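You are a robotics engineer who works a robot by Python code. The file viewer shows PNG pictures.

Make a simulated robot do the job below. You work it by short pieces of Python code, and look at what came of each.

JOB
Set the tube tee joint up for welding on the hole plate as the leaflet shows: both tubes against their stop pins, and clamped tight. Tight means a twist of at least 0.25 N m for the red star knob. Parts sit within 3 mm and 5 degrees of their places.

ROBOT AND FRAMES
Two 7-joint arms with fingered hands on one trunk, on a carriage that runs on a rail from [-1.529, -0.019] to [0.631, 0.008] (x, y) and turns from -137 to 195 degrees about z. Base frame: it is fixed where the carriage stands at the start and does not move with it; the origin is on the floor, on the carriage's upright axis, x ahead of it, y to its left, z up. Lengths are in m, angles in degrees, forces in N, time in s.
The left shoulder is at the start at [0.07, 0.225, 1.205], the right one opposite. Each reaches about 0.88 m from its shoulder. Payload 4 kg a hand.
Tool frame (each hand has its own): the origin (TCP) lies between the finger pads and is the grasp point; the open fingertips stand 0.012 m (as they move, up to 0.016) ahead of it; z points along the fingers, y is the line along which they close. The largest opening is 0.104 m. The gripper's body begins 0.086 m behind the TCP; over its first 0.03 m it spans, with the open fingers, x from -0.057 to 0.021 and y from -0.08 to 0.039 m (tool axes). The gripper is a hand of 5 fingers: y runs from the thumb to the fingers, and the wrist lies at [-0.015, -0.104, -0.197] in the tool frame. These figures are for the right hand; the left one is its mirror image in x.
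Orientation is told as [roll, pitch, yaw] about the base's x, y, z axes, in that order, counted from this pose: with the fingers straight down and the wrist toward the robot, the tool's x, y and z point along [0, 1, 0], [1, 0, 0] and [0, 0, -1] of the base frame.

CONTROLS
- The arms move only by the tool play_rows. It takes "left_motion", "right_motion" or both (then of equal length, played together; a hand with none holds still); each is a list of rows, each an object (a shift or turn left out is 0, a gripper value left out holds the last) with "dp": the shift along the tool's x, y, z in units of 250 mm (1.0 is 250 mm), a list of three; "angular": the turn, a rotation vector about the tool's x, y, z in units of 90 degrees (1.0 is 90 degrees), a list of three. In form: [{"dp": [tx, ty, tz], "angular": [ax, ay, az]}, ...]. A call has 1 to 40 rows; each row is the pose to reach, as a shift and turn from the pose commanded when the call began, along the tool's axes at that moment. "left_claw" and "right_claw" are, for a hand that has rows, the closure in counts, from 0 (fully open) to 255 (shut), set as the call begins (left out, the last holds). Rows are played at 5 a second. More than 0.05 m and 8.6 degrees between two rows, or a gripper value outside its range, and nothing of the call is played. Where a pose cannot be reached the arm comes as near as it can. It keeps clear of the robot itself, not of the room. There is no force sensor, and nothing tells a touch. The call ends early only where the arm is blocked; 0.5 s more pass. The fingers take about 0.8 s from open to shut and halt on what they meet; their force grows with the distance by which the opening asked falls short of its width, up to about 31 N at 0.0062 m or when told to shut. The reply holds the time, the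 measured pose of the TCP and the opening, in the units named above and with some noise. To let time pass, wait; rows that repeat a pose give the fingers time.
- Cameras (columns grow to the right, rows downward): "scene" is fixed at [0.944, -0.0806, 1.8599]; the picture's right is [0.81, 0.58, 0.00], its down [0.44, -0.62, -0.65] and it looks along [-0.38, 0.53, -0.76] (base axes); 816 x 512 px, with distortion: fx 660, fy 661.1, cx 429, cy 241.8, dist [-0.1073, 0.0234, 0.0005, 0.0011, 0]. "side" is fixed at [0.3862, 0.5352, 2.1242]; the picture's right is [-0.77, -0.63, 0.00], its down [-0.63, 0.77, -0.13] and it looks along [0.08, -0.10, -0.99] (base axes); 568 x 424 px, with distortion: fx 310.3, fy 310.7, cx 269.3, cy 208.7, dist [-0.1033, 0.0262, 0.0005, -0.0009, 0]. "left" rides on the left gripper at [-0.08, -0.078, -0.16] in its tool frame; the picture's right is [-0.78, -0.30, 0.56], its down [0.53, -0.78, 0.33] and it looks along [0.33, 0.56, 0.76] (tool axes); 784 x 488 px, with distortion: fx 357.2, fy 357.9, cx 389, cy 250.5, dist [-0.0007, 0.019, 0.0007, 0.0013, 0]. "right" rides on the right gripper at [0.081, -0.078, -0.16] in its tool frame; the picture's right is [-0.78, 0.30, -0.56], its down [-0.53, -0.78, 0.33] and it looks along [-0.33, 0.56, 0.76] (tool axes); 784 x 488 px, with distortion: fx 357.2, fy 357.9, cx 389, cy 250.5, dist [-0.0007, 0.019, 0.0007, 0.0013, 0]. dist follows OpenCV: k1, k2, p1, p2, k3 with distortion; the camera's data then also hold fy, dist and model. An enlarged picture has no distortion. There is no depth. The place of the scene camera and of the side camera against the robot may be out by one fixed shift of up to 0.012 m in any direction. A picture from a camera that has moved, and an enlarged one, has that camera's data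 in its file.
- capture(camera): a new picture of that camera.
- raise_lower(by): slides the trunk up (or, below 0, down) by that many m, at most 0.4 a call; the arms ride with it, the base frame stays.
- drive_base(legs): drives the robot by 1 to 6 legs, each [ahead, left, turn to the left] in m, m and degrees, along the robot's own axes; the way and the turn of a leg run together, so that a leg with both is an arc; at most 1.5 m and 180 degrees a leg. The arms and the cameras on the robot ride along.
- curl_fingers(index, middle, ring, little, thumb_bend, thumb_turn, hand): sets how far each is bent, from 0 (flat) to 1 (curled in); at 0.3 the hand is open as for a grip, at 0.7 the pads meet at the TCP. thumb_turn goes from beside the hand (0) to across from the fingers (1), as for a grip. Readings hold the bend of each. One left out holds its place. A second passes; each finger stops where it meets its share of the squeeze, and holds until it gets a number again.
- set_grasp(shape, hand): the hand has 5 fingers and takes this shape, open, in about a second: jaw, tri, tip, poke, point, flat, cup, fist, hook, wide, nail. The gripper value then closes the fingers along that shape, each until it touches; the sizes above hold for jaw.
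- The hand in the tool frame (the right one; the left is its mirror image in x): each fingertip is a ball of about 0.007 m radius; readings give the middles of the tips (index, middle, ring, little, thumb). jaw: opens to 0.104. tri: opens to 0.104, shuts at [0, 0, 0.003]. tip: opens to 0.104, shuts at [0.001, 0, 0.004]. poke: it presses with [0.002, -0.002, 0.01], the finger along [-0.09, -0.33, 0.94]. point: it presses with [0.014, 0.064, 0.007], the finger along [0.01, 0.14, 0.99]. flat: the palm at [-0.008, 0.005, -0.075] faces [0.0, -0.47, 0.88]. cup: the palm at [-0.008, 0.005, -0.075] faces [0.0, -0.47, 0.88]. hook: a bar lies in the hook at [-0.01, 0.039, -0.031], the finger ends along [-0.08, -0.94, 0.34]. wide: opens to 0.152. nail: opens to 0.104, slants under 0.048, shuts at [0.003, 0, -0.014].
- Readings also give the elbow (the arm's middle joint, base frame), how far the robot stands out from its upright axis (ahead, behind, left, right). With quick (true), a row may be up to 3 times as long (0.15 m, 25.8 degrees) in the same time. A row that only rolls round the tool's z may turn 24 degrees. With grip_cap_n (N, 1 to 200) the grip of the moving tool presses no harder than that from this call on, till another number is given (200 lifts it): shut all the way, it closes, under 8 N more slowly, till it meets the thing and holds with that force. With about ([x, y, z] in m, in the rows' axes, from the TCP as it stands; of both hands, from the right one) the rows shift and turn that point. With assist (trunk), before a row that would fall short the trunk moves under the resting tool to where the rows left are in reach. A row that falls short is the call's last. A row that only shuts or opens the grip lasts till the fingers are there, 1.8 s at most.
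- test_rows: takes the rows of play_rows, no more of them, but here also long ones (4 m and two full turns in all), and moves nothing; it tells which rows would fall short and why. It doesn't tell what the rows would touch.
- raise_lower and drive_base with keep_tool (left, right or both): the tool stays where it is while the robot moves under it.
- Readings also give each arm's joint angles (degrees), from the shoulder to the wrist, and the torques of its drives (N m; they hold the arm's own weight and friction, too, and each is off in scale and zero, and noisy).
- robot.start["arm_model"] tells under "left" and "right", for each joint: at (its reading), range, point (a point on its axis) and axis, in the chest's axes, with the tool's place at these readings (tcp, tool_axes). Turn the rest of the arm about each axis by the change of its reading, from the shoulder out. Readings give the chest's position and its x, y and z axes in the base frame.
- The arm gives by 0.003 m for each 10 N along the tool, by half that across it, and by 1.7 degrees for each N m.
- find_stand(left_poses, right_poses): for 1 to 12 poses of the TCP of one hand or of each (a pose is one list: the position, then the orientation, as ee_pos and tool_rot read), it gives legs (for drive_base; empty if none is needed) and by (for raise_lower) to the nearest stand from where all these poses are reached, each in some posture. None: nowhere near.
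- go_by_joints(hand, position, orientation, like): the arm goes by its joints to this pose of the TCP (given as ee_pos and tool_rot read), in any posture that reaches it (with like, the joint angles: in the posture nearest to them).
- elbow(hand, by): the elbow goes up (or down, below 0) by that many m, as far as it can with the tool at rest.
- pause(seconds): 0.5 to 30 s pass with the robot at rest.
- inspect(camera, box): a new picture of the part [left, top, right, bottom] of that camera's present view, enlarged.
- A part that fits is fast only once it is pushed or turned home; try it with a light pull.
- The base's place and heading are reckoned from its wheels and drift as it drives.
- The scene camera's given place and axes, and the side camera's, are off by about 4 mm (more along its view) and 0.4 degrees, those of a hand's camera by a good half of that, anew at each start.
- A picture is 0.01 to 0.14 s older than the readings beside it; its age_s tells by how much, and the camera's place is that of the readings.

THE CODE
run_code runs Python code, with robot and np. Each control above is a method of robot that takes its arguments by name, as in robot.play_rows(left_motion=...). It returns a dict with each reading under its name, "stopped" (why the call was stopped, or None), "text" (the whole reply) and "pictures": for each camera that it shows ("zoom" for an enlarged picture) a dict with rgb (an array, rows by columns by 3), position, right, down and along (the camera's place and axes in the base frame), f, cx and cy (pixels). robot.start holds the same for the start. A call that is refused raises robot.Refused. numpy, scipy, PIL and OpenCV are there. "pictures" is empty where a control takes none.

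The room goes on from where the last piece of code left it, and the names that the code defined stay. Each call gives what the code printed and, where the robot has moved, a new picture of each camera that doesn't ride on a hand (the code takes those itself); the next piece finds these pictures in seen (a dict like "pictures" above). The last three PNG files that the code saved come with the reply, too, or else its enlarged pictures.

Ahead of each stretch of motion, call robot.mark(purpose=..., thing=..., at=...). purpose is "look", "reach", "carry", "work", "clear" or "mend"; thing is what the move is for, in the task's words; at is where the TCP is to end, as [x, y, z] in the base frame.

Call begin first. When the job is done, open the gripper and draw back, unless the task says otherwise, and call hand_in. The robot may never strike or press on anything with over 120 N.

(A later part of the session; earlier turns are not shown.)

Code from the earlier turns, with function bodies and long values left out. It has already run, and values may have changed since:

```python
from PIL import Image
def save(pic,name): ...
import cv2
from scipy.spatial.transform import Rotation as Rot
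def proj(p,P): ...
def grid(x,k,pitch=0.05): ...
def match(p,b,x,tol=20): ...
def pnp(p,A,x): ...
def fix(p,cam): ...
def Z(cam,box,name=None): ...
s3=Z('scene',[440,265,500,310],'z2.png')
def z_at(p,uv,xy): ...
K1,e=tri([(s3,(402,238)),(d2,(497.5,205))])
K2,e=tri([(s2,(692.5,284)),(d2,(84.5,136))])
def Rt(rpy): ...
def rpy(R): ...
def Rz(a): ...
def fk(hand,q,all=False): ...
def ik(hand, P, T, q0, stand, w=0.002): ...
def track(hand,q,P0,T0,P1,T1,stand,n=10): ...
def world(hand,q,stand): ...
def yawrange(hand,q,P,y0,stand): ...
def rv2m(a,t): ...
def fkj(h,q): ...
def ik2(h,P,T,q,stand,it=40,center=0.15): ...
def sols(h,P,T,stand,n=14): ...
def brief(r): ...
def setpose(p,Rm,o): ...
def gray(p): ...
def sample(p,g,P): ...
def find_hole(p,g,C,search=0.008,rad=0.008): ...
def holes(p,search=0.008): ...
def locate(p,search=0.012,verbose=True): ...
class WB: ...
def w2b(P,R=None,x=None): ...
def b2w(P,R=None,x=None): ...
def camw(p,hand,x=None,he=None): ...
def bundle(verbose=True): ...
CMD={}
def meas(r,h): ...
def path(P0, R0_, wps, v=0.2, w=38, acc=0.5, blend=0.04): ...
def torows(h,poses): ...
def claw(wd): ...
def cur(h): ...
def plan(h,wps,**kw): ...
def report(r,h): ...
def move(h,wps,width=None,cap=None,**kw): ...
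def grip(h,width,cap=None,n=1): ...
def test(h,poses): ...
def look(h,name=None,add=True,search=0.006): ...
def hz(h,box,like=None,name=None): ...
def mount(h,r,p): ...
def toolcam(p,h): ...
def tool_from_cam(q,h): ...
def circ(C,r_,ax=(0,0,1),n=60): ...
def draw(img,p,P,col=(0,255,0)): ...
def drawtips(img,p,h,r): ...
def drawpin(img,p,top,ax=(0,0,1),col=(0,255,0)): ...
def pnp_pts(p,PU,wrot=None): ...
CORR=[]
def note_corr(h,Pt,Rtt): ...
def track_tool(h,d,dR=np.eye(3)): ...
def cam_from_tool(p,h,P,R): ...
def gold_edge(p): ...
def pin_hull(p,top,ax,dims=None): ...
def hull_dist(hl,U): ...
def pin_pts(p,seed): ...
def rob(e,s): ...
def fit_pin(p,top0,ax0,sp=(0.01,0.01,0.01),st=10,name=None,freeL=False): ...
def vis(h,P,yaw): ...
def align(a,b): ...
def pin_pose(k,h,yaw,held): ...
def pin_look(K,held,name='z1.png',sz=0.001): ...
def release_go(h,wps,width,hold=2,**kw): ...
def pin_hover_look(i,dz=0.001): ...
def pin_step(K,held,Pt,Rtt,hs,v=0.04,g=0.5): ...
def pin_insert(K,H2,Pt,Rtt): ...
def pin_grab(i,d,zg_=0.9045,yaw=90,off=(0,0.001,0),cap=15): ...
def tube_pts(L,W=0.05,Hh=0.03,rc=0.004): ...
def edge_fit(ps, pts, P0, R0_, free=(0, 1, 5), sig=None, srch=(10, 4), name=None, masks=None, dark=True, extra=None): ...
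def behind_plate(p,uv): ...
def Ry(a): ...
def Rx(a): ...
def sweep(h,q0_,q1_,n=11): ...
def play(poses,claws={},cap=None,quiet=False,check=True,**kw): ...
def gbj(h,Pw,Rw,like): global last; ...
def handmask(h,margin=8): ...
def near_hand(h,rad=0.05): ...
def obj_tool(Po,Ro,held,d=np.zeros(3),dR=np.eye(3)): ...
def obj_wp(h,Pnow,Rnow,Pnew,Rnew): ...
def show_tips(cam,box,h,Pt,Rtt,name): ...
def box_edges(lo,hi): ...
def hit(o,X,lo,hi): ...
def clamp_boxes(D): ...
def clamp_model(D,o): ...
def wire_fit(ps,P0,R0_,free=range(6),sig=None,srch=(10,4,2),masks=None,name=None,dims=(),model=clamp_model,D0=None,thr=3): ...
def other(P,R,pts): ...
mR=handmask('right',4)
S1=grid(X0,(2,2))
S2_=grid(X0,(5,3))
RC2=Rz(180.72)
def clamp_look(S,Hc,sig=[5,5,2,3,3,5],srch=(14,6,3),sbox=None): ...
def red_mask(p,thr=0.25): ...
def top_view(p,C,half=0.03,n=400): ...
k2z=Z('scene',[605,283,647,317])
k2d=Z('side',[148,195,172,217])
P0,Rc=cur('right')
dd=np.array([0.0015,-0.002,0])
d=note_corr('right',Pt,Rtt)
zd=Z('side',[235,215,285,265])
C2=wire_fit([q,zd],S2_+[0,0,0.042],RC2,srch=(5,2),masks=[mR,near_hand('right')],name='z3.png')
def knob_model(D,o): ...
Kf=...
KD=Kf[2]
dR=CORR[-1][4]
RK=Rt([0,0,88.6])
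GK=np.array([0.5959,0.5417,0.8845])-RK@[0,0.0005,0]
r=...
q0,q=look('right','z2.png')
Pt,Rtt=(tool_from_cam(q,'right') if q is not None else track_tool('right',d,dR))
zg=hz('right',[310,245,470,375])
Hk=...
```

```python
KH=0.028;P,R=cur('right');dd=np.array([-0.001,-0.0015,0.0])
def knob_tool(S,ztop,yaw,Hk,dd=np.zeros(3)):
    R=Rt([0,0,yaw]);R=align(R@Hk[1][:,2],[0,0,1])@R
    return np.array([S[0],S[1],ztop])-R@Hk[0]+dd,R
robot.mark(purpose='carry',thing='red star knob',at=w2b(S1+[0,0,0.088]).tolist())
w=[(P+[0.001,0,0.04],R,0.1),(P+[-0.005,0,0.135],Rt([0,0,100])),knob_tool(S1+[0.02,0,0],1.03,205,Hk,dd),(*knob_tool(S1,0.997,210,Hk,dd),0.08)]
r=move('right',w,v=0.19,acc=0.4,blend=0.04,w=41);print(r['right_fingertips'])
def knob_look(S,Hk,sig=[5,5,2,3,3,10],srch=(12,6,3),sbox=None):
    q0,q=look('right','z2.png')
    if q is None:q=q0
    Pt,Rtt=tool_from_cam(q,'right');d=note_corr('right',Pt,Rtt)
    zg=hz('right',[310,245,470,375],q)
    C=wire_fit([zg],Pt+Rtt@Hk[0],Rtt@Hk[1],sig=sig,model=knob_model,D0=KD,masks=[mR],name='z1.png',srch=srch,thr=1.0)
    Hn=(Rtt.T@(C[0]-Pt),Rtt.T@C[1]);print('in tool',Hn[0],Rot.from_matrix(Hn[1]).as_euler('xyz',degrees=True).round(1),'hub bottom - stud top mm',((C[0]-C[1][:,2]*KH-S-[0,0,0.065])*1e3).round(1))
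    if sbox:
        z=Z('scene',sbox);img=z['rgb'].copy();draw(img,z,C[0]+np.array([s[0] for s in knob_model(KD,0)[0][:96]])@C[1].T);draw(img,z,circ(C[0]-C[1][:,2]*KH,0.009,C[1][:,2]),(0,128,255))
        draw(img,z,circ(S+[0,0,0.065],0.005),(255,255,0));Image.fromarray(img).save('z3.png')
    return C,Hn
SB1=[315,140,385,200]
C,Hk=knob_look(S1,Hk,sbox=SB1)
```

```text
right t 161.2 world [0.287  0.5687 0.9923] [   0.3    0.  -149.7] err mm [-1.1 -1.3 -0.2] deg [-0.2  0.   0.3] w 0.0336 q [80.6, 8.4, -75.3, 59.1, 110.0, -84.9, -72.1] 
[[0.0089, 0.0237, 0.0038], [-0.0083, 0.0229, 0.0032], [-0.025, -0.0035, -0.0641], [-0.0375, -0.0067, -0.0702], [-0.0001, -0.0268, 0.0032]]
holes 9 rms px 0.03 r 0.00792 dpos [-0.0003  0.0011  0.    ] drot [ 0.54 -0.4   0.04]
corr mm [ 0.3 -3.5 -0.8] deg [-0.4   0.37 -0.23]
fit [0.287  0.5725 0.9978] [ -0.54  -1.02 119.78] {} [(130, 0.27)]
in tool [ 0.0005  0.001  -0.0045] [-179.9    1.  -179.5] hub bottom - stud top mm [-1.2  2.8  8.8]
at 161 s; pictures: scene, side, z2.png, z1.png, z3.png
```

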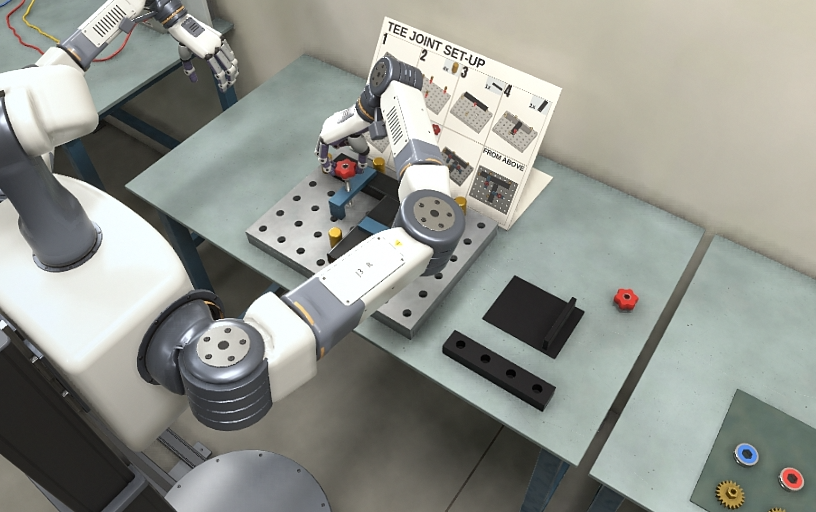

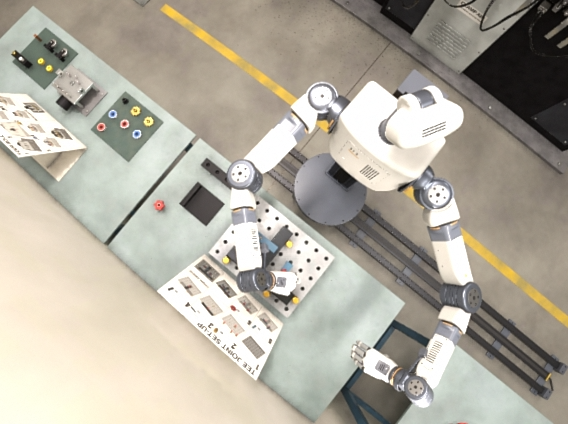

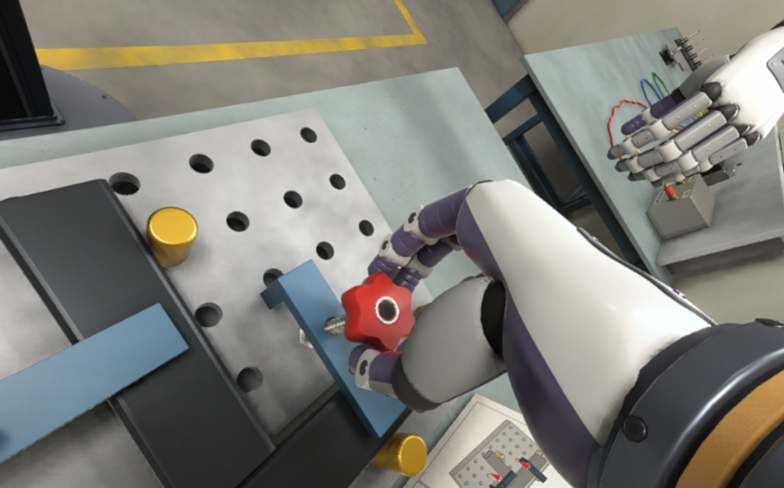

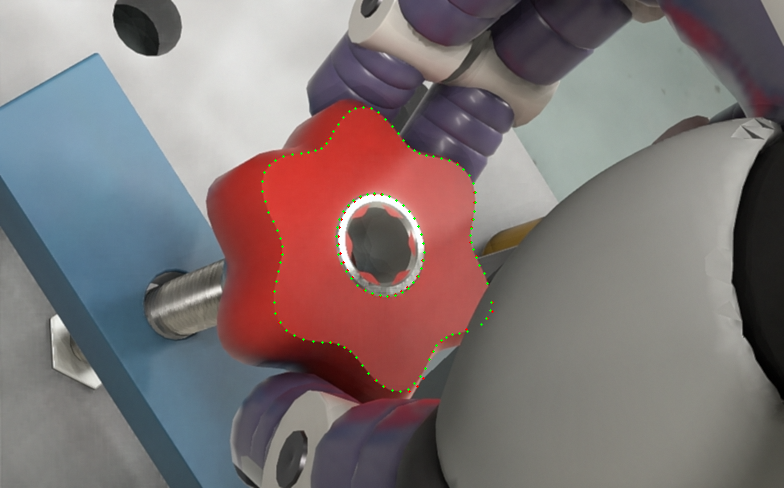

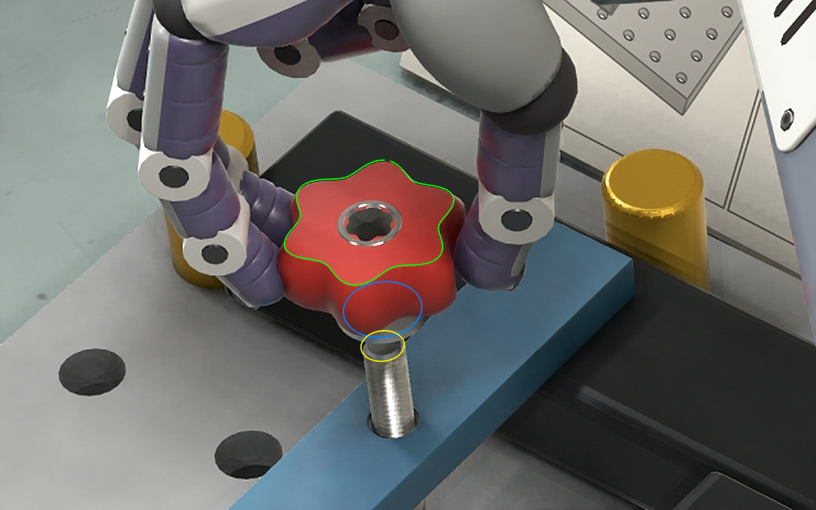

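```python
def knob_both(S,C,sbox,name='z1.png',srch=(8,4,2),use_scene=True):
    q0,q=look('right',add=False)
    if q is None:q=q0
    zg=hz('right',[310,245,470,375],q);ps=[zg];ms=[handmask('right',10)]
    if use_scene:ps.append(Z('scene',sbox));ms.append(None)
    C=wire_fit(ps,*C,sig=[5,5,5,3,3,10],model=knob_model,D0=KD,masks=ms,name=name,srch=srch,thr=1.0)
    Pt,Rtt=tool_from_cam(q,'right');Hn=(Rtt.T@(C[0]-Pt),Rtt.T@C[1])
    print('in tool',Hn[0],'hub bottom - stud top mm',((C[0]-C[1][:,2]*KH-S-[0,0,0.065])*1e3).round(1));return C,Hn
def upright(R): return align(R[:,2],[0,0,1])@R
C,Hk=knob_both(S1,C,SB1)
Ru=upright(C[1])
w=[(*obj_wp('right',*C,S1+[0,0,0.065+KH+0.003],Ru),0.02),(*obj_wp('right',*C,S1+[0,0,0.065+KH-0.004],Ru),0.012)]
r=move('right',w,acc=0.2,blend=0.001);print(r['right_fingertips'],r['right_joint torques'])
C,Hk2=knob_both(S1,(S1+[0,0,0.065+KH-0.002],Ru),SB1,srch=(16,8,3))
```

```text
holes 9 rms px 0.04 r 0.00792 dpos [-0.0003  0.0012  0.0001] drot [ 0.53 -0.4   0.04]
fit [0.2867 0.5726 0.9973] [ -0.28  -1.16 119.83] {} [(125, 0.43), (132, 0.53)]
in tool [ 0.0003  0.0013 -0.0039] hub bottom - stud top mm [-1.7  2.9  8.3]
right t 162.7 world [0.288  0.5671 0.9806] [   1.3   -0.5 -149.9] err mm [-1.6 -0.5  0.3] deg [-0.1  0.3  0.1] w 0.0335 q [79.4, 8.2, -75.4, 58.3, 109.9, -85.0, -72.6] 
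[[0.0092, 0.0228, 0.0045], [-0.008, 0.0229, 0.0036], [-0.025, -0.0035, -0.0641], [-0.0375, -0.0067, -0.0702], [0.0009, -0.0271, 0.0033]] [21.82, -0.54, 4.06, -1.09, 0.47, 0.14, -0.25]
holes 9 rms px 0.06 r 0.00791 dpos [0.0005 0.0014 0.0011] drot [ 0.48 -0.33  0.05]
fit [0.2887 0.5702 0.9854] [  0.16  -0.32 119.26] {} [(126, 0.42), (131, 0.48)]
in tool [ 0.0009  0.0011 -0.004 ] hub bottom - stud top mm [ 0.3  0.  -3.6]
at 163 s; pictures: scene, side, z1.png
```

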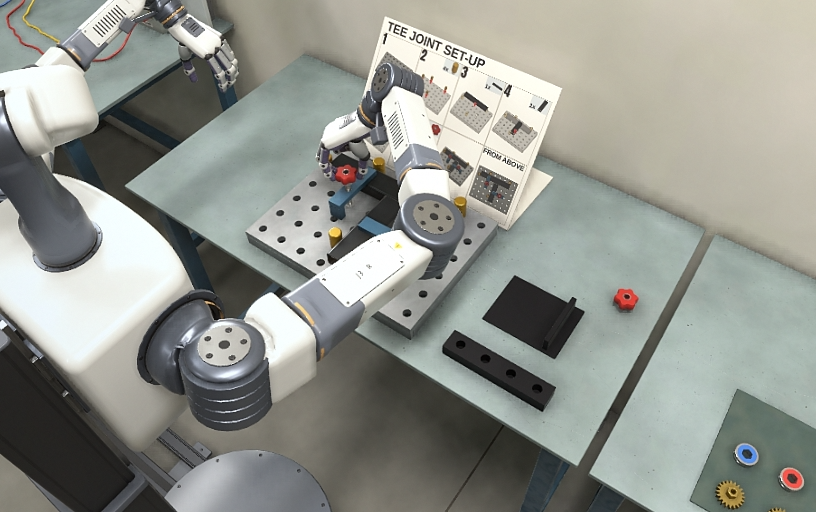

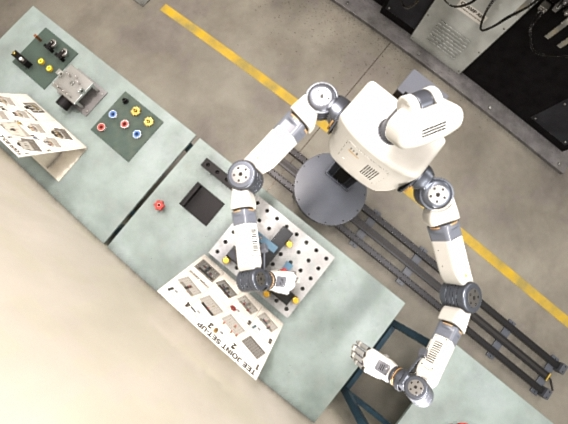

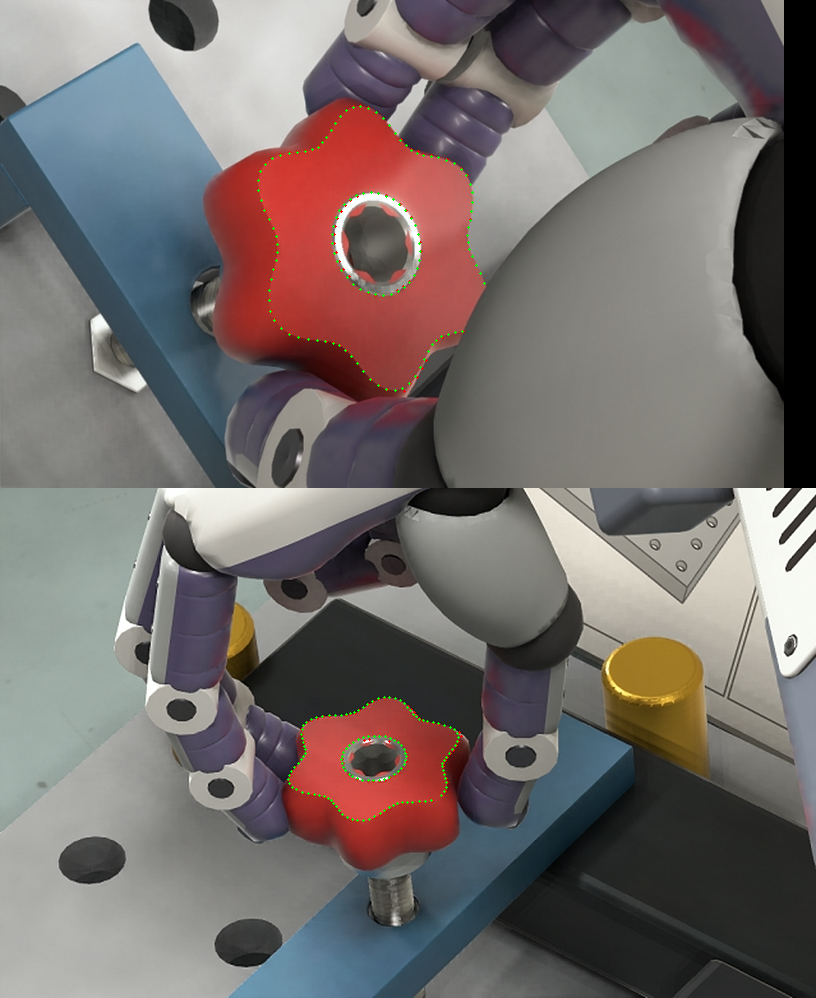

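```python
for i in range(4):
    z0=C[0][2];P,R=cur('right');step=min(0.005,z0-0.9655)
    r=move('right',[(P-[0,0,step],R,0.015)],acc=0.2)
    C,Hk2=knob_both(S1,(C[0]-[0,0,step*0.6],C[1]),SB1,srch=(16,8,3));print('moved',round(z0-C[0][2],4),r['right_joint torques'])
    if z0-C[0][2]<step-0.0015 or C[0][2]<0.9675:break
```

```text
right t 163.6 world [0.2882 0.5671 0.9757] [   1.2   -0.5 -149.9] err mm [-1.4 -0.5  0.4] deg [-0.   0.3  0.1] w 0.0333 q [78.9, 8.4, -75.5, 58.5, 109.6, -84.6, -72.9] 
holes 9 rms px 0.04 r 0.00792 dpos [-0.0001  0.0032 -0.0003] drot [ 0.53 -0.35 -0.  ]
fit [0.2887 0.5697 0.98  ] [  0.34  -1.54 119.46] {} [(126, 0.51), (132, 0.66)]
in tool [ 0.0008  0.0012 -0.0038] hub bottom - stud top mm [-0.1 -0.  -9. ]
moved 0.0054 [20.81, 0.45, 3.91, -1.08, 0.45, -0.45, -0.24]
right t 164.2 world [0.2888 0.5662 0.9729] [   1.2   -0.5 -149.9] err mm [-0.8 -1.4  2.6] deg [-0.   0.3  0.1] w 0.0333 q [78.5, 8.4, -75.5, 58.6, 109.4, -84.3, -73.1] 
holes 9 rms px 0.07 r 0.00792 dpos [-0.      0.0021  0.0014] drot [ 0.53 -0.39  0.11]
fit [0.289  0.5697 0.9768] [  0.48  -2.15 120.06] {} [(126, 0.46), (132, 0.52)]
in tool [ 0.0007  0.0013 -0.004 ] hub bottom - stud top mm [ -0.    0.2 -12.2]
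moved 0.0032 [19.29, 0.46, 2.47, -0.66, 0.22, -0.53, -0.14]
at 164 s; pictures: scene, side, z1.png
```

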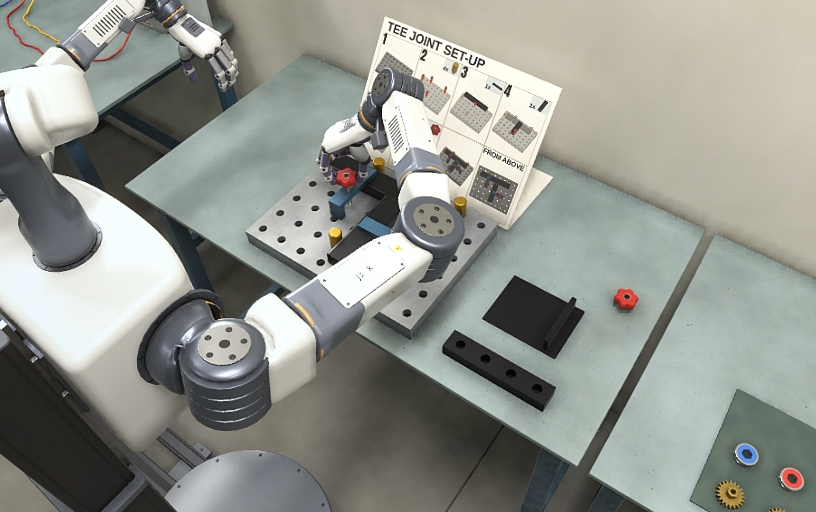

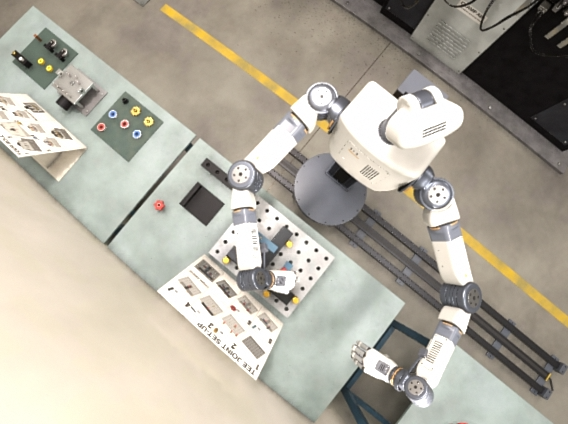

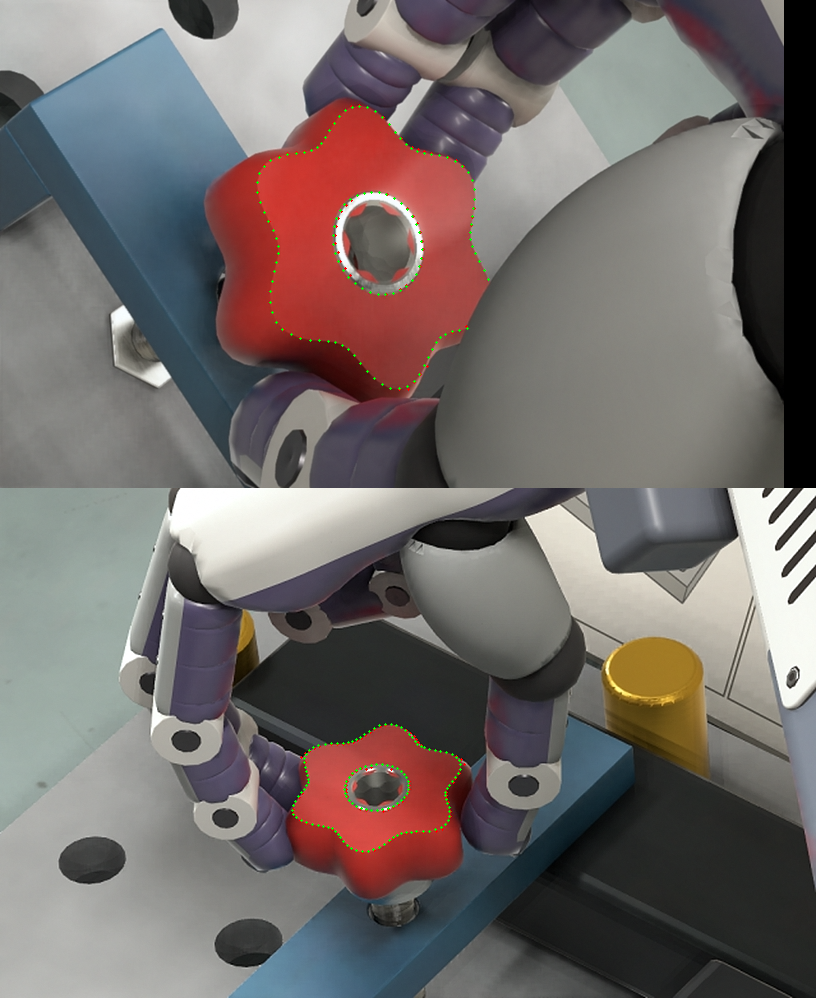

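```python
DY=np.array([[40,2.0,-1.5],[90,1.2,-1.5],[130,0.3,-1.6],[180,-0.8,-2.2],[210,0.0,-2.8]])
def dyaw(y,T=None):
    T=DY if T is None else T;return np.array([np.interp(y,T[:,0],T[:,1]),np.interp(y,T[:,0],T[:,2]),0])*1e-3
def ease(n,a=0.25):
    t=np.linspace(0,1,400);v=np.minimum(1,np.minimum(t,1-t)/a+0.15);s=np.cumsum(v);s=(s-s[0])/(s[-1]-s[0]);return np.interp(np.arange(1,n+1)/n,t,s)
def twist_poses(S,y0,y1,dz,step=8.0,T=None):
    P,R=cur('right');c0=S+dyaw(y0,T);n=int(np.ceil(abs(y1-y0)/step*1.17));out=[]
    for s in ease(n,0.18):
        y=y0+(y1-y0)*s;M=Rz(y-y0);Pn=M@(P-c0)+S+dyaw(y,T)+[0,0,dz*s];out.append(w2b(Pn,M@R))
    return out
P,R=cur('right');print('cmd knob centre - stud',(P+R@Hk2[0]-S1)[:2])
DY[-1,1:]=((P+R@Hk2[0]-S1)[:2]*1e3+[0,-2.8])/2
robot.mark(purpose='work',thing='red star knob',at=w2b(P-[0,0,0.001]).tolist())
z0=C[0][2];C0=C
r=play({'right':twist_poses(S1,210,90,-0.0007)});print(r['right_fingertips'],r['right_joint torques'])
C,Hk2=knob_both(S1,(C[0]-[0,0,0.001],Rz(-120)@upright(C[1])),SB1,srch=(16,8,3),use_scene=False);print('sank',z0-C[0][2])
q0,q=look('right','z2.png',add=False);Z('scene',SB1,'z3.png');P,R=cur('right');print('cmd knob centre - stud',(P+R@Hk2[0]-S1)[:2])
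```

```text
cmd knob centre - stud [ 0.0005 -0.0039]
right t 168.2 world [0.2902 0.5657 0.9705] [ 1.5 -0.  90.1] err mm [ 0.7 -1.8  0.9] deg [-0.1  0.2  0.1] w 0.0329 q [81.3, 14.1, -87.4, 98.1, 44.6, -85.6, 84.1] 
[[0.0098, 0.0233, 0.0041], [-0.0089, 0.0231, 0.0044], [-0.025, -0.0035, -0.0641], [-0.0375, -0.0067, -0.0702], [0.0007, -0.0259, 0.003]] [19.53, -2.6, 5.4, -1.0, -0.41, 0.37, -0.14]
holes 7 rms px 0.1 r 0.00793 dpos [-0.0012  0.0009 -0.0001] drot [0.14 0.16 0.07]
fit [0.2875 0.57   0.9737] [ 0.8  -1.89 -0.95] {} [(123, 0.21)]
in tool [ 0.0011  0.0014 -0.004 ] hub bottom - stud top mm [  0.2   0.2 -15.3]
sank 0.0031189363128846237
holes 7 rms px 0.09 r 0.00793 dpos [-0.0011  0.001  -0.0001] drot [0.13 0.17 0.08]
cmd knob centre - stud [ 0.0002 -0.0013]
at 168 s; pictures: scene, side, z1.png, z2.png, z3.png
```

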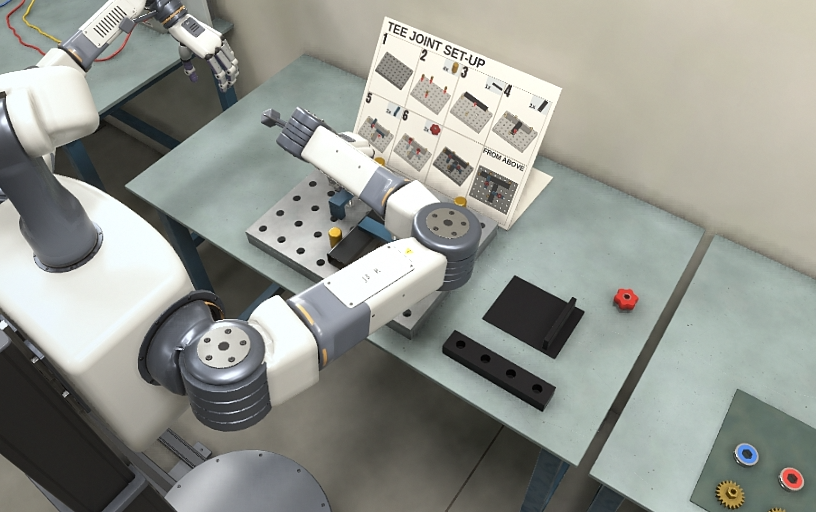

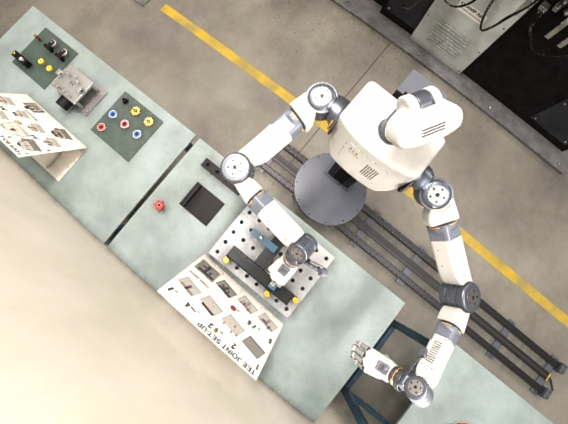

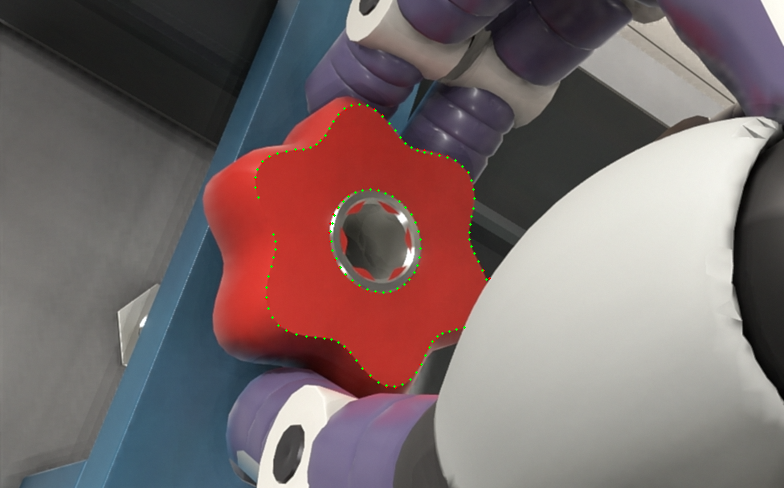

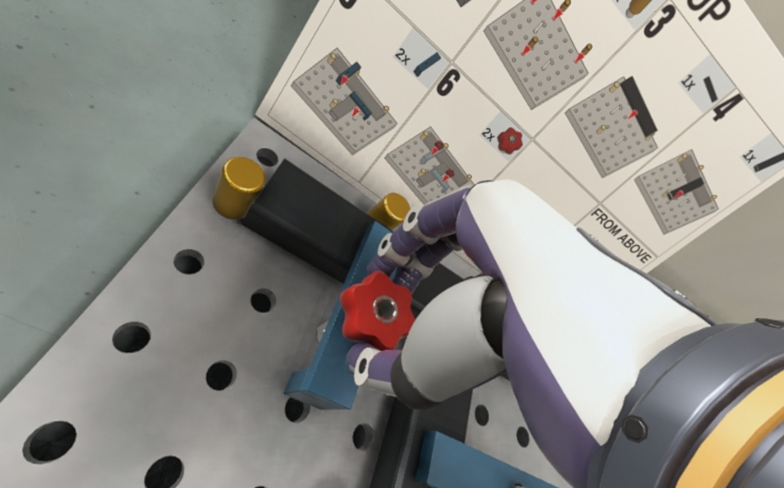

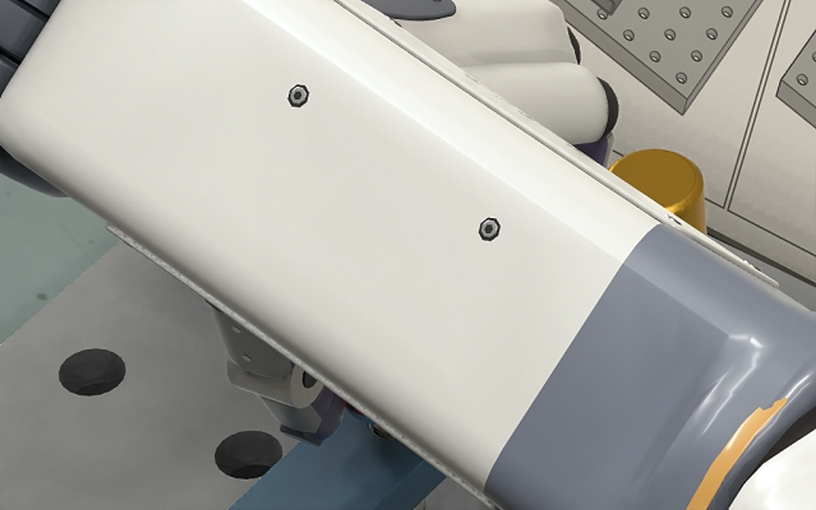

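```python
z0=C[0][2]
r=play({'right':twist_poses(S1,90,50,-0.003)});print(r['right_fingertips'],r['right_joint torques'])
C,Hk2=knob_both(S1,(C[0]-[0,0,0.002],Rz(-40)@upright(C[1])),SB1,srch=(16,8,3),use_scene=False);print('sank',z0-C[0][2])
q0,q=look('right','z2.png',add=False);P,R=cur('right');print('cmd knob centre - stud',(P+R@Hk2[0]-S1))
pl_=robot.capture(camera='left')['pictures']['left'];ql=camw(pl_,'left');u=proj(ql,S1+[0,0,0.06]);print(u)
hz('left',[u[0]-55,max(0,u[1]-40),u[0]+55,max(0,u[1]-40)+80],None,'z3.png');
```

```text
right t 169.8 world [0.2907 0.5654 0.9679] [ 1.2  0.1 50. ] err mm [ 1.4 -2.4  1.3] deg [-0.3  0.1 -0. ] w 0.0329 q [83.1, 1.7, -89.7, 84.7, 49.7, -107.2, 117.5] 
[[0.0098, 0.0233, 0.0041], [-0.0089, 0.0231, 0.0044], [-0.025, -0.0035, -0.0641], [-0.0375, -0.0067, -0.0702], [-0.0013, -0.0267, 0.0031]] [19.46, -2.42, 5.1, -2.2, -0.93, 0.25, -0.1]
holes 5 rms px 0.73 r 0.00782 dpos [-0.0002  0.0026  0.0018] drot [-0.27  0.81  0.12]
fit [0.2893 0.5709 0.9718] [ -0.54   0.03 -38.84] {} [(124, 0.16)]
in tool [ 0.0001  0.0014 -0.0042] hub bottom - stud top mm [  0.9   0.5 -17.2]
sank 0.0018606244401977445
holes 5 rms px 0.66 r 0.0078 dpos [0.0005 0.0034 0.0021] drot [-0.45  0.97  0.13]
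cmd knob centre - stud [ 0.0019 -0.0014  0.0748]
[393.3134  16.2456]
at 170 s; pictures: scene, side, z1.png, z2.png, z3.png
```

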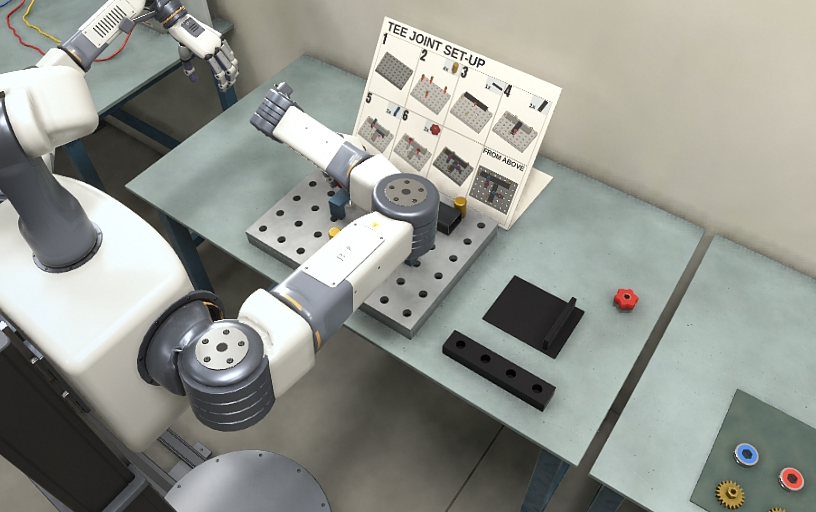

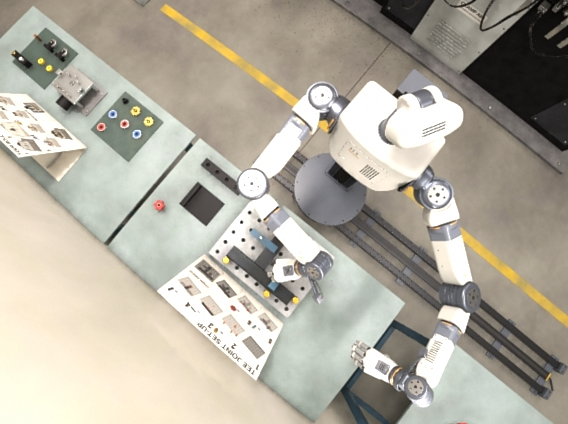

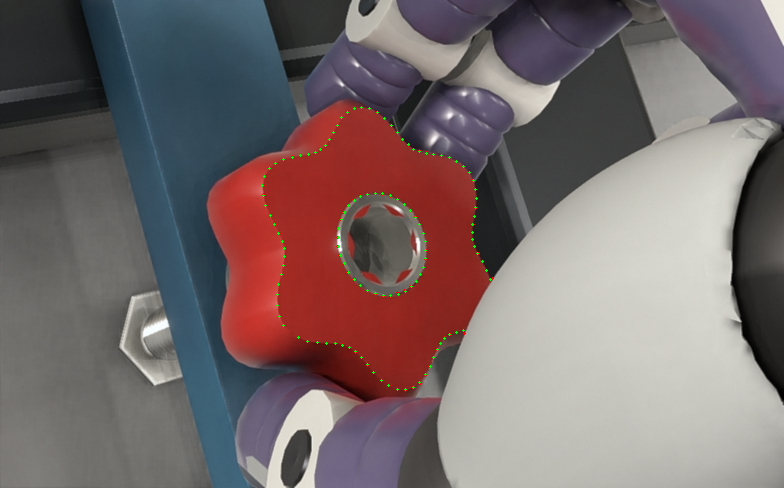

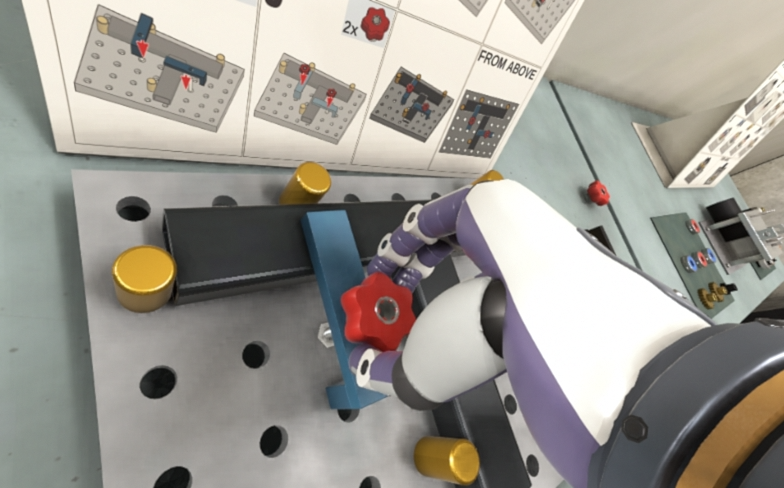

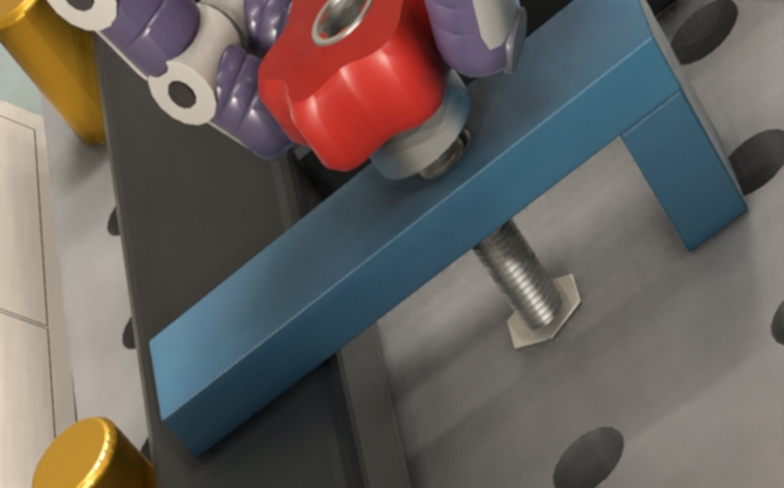

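```python
LB=[340,0,450,70]
def lview(name=None):
    z=hz('left',LB);
    if name:save(z,name)
    return z
def shift(a,b,box):
    ga=cv2.cvtColor(a['rgb'],cv2.COLOR_RGB2LAB).astype(np.float32);gb=cv2.cvtColor(b['rgb'],cv2.COLOR_RGB2LAB).astype(np.float32)
    T=ga[box[1]:box[3],box[0]:box[2]];res=cv2.matchTemplate(gb,T,cv2.TM_CCOEFF_NORMED);j,i=np.unravel_index(res.argmax(),res.shape);return i-box[0],j-box[1],round(float(res.max()),2)
la=lview('z1.png');P,R=cur('right')
r=move('right',[(P-[0,0,0.003],R,0.012)],acc=0.2);print(r['right_fingertips'],r['right_joint torques'])
lb=lview('z2.png');print(shift(la,lb,(300,70,470,180)),'px per mm down',proj(lb,S1+[0,0,0.06])-proj(lb,S1+[0,0,0.061]))
```

```text
right t 170.5 world [0.2904 0.5662 0.9669] [ 1.6 -0.3 49.9] err mm [ 1.1 -1.6  3.3] deg [ 0.3  0.2 -0.1] w 0.0335 q [85.0, 1.7, -92.4, 84.6, 52.1, -105.4, 119.1] 
[[0.0098, 0.0233, 0.0041], [-0.0089, 0.0231, 0.0044], [-0.025, -0.0035, -0.0641], [-0.0375, -0.0067, -0.0702], [-0.0008, -0.0257, 0.0032]] [17.45, -1.2, 3.69, -1.38, -0.28, 0.65, -0.19]
(np.int64(-2), np.int64(6), 1.0) px per mm down [3.2159 4.8714]
at 171 s; pictures: scene, side, z1.png, z2.png
```

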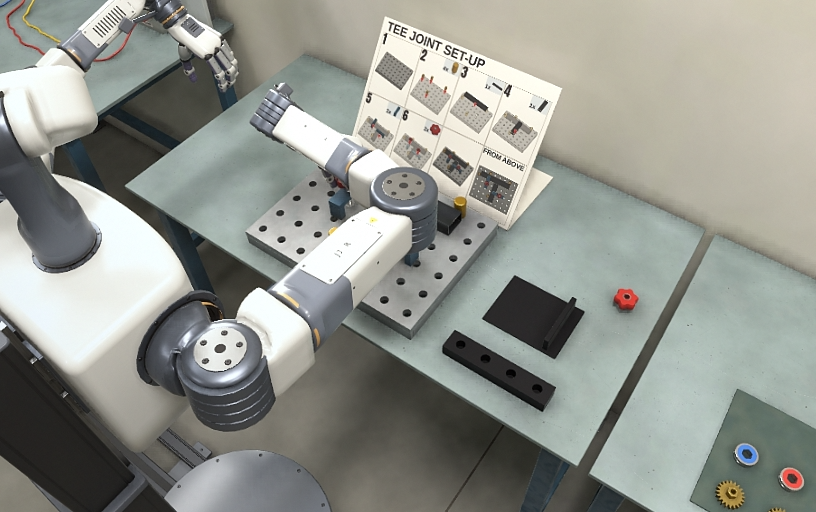

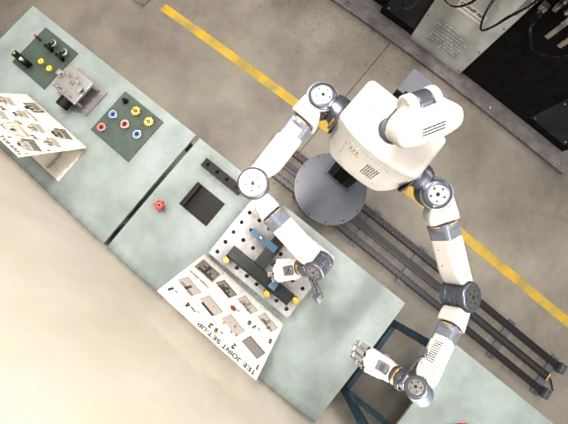

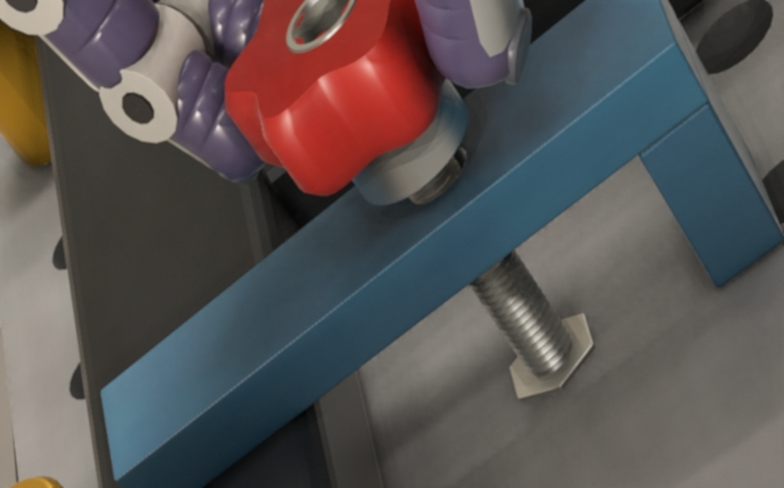

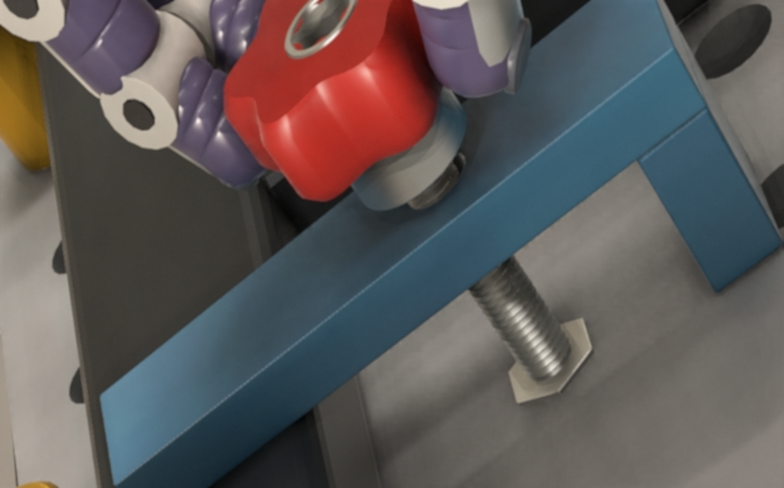

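```python
DY=np.array([[40,1.6,-1.4],[90,0.8,-1.4],[130,0.2,-1.6],[180,-0.6,-2.2],[210,0.0,-3.0],[235,0.3,-3.3]])
KOFF=np.array([0.0005,0.0012,-0.004])
def kpose(S,ztop,y,T=None):
    R=Rt([0,0,y]);return w2b(np.array([S[0],S[1],ztop])+dyaw(y,T)-R@KOFF,R)
def swing(S,y0,y1,z0,z1,step,T=None,a=0.2):
    n=int(np.ceil(abs(y1-y0)/step*1.2));P0,R0_=CMD['right'];Pk,Rk=kpose(S,z0,y0,T);eP=P0-Pk;eR=Rot.from_matrix(Rk.T@R0_).as_rotvec();out=[]
    for s in ease(n,a):
        P,R=kpose(S,z0+(z1-z0)*s,y0+(y1-y0)*s,T);f=max(0,1-s*3);out.append((P+eP*f,R@Rot.from_rotvec(eR*f).as_matrix()))
    return out
def playq(poses,width=None,cap=None):
    t=robot.test_rows(right_motion=torows('right',poses))['text']
    if 'every row is in reach' not in t: raise RuntimeError('NOT PLAYED: '+t[:400])
    return play({'right':poses},{'right':None if width is None else claw(width)},cap,check=False,quick=True)
zk=0.9712
robot.mark(purpose='work',thing='red star knob',at=kpose(S1,zk,230)[0].tolist())
P,R=CMD['right'];ps=[(P+[0,0,0.002],R)]*2+swing(S1,50,230,zk,zk,18)
r=playq(ps,0.055)
C,Hk2=knob_both(S1,(S1+[0,0,zk-0.896],upright(C[1])),SB1,srch=(12,6,3));lview('z2.png');print(r['right_joint torques'])
```

```text
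right t 173.8 world [0.2893 0.5666 0.9671] [  -0.1   -0.2 -129.8] err mm [ 0.4 -1.7 -0.2] deg [-0.1  0.2  0.2] w 0.0555 q [82.6, 1.4, -83.5, 45.9, 116.9, -93.3, -96.1] 
holes 7 rms px 0.03 r 0.00789 dpos [0.0005 0.0027 0.0003] drot [ 0.65 -0.34 -0.12]
fit [0.2881 0.5705 0.9717] [ -0.05  -0.09 -39.9 ] {} [(123, 0.4), (132, 0.6)]
in tool [-0.      0.0016 -0.0038] hub bottom - stud top mm [ -0.2   0.2 -17.3]
[22.5, -1.15, 2.91, -1.25, 0.56, -0.06, -0.24]
at 174 s; pictures: scene, side, z1.png, z2.png
```

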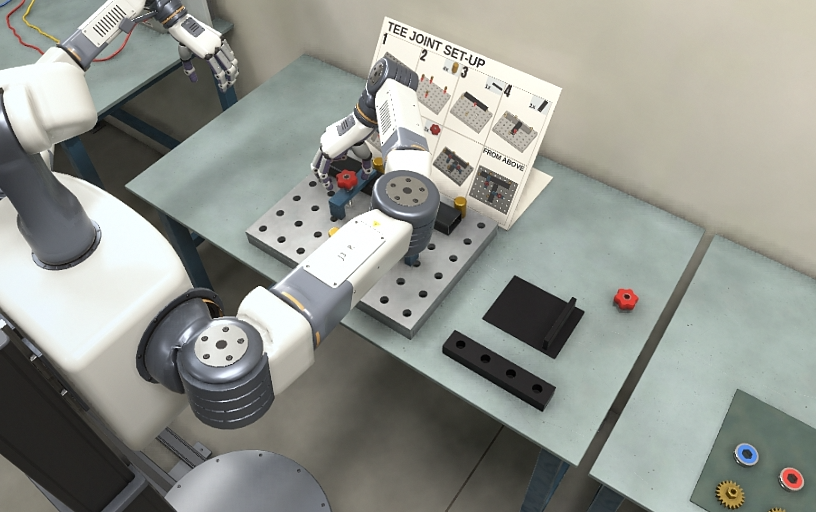

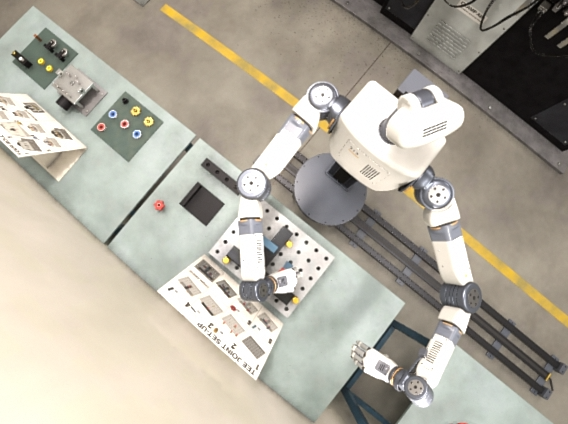

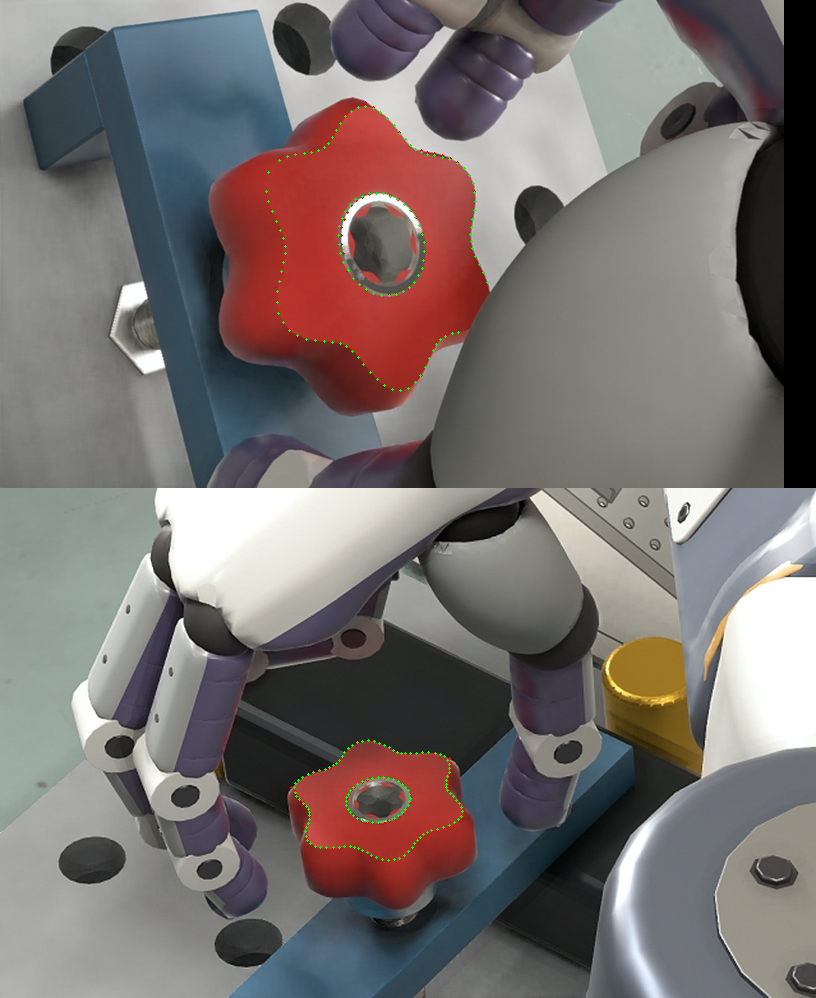

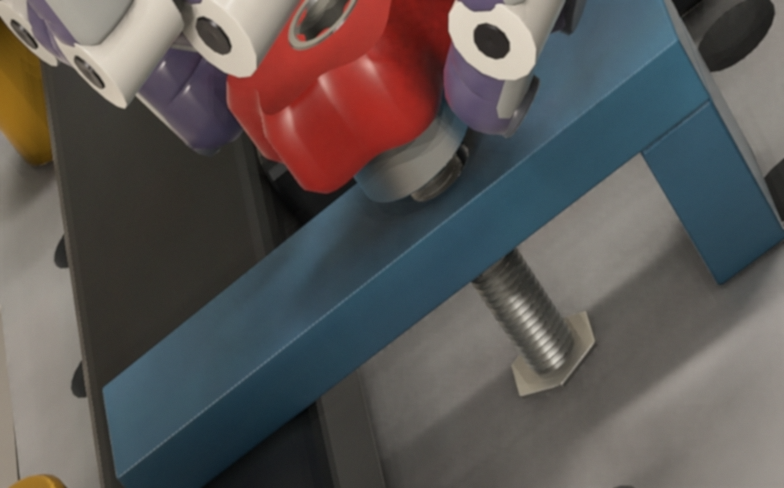

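```python
def stroke(S,zk,dz,y0=230,y1=50,cap=20,step=15,T=None):
    ps=[CMD['right']]*3+swing(S,y0,y1,zk,zk+dz,step,T)
    r=playq(ps,0.0,cap);print(r['right_fingertips'][:2],r['right_fingertips'][4],r['right_joint torques']);return r
def back(S,zk,y0=50,y1=230,T=None):
    ps=[CMD['right']]*2+swing(S,y0,y1,zk,zk,20,T);return playq(ps,0.055)
zk=0.9715
r=stroke(S1,zk,-0.0015)
C,Hk2=knob_both(S1,(S1+[0,0,zk-0.8968],Rz(-40)),SB1,srch=(12,6,3),use_scene=False);lview('z2.png');
```

```text
right t 178.4 world [0.2909 0.5658 0.9667] [ 0.1 -0.1 50.4] err mm [ 1.6 -1.9  0.7] deg [0.2 0.  0.4] w 0.0328 q [89.7, 0.8, -97.9, 83.8, 58.4, -101.6, 120.6] 
[[0.0097, 0.023, 0.0042], [-0.0086, 0.0227, 0.0027]] [0.0004, -0.0255, 0.0034] [19.83, -0.37, 5.08, -3.54, -1.4, 0.05, -0.04]
holes 5 rms px 0.39 r 0.00794 dpos [-0.0012  0.0019 -0.0006] drot [0.16 0.38 0.3 ]
fit [0.2887 0.5704 0.9708] [  0.08  -0.1  -38.78] {} [(123, 0.14)]
in tool [-0.0003  0.0017 -0.004 ] hub bottom - stud top mm [  0.5   0.2 -18.2]
at 178 s; pictures: scene, side, z1.png, z2.png
```

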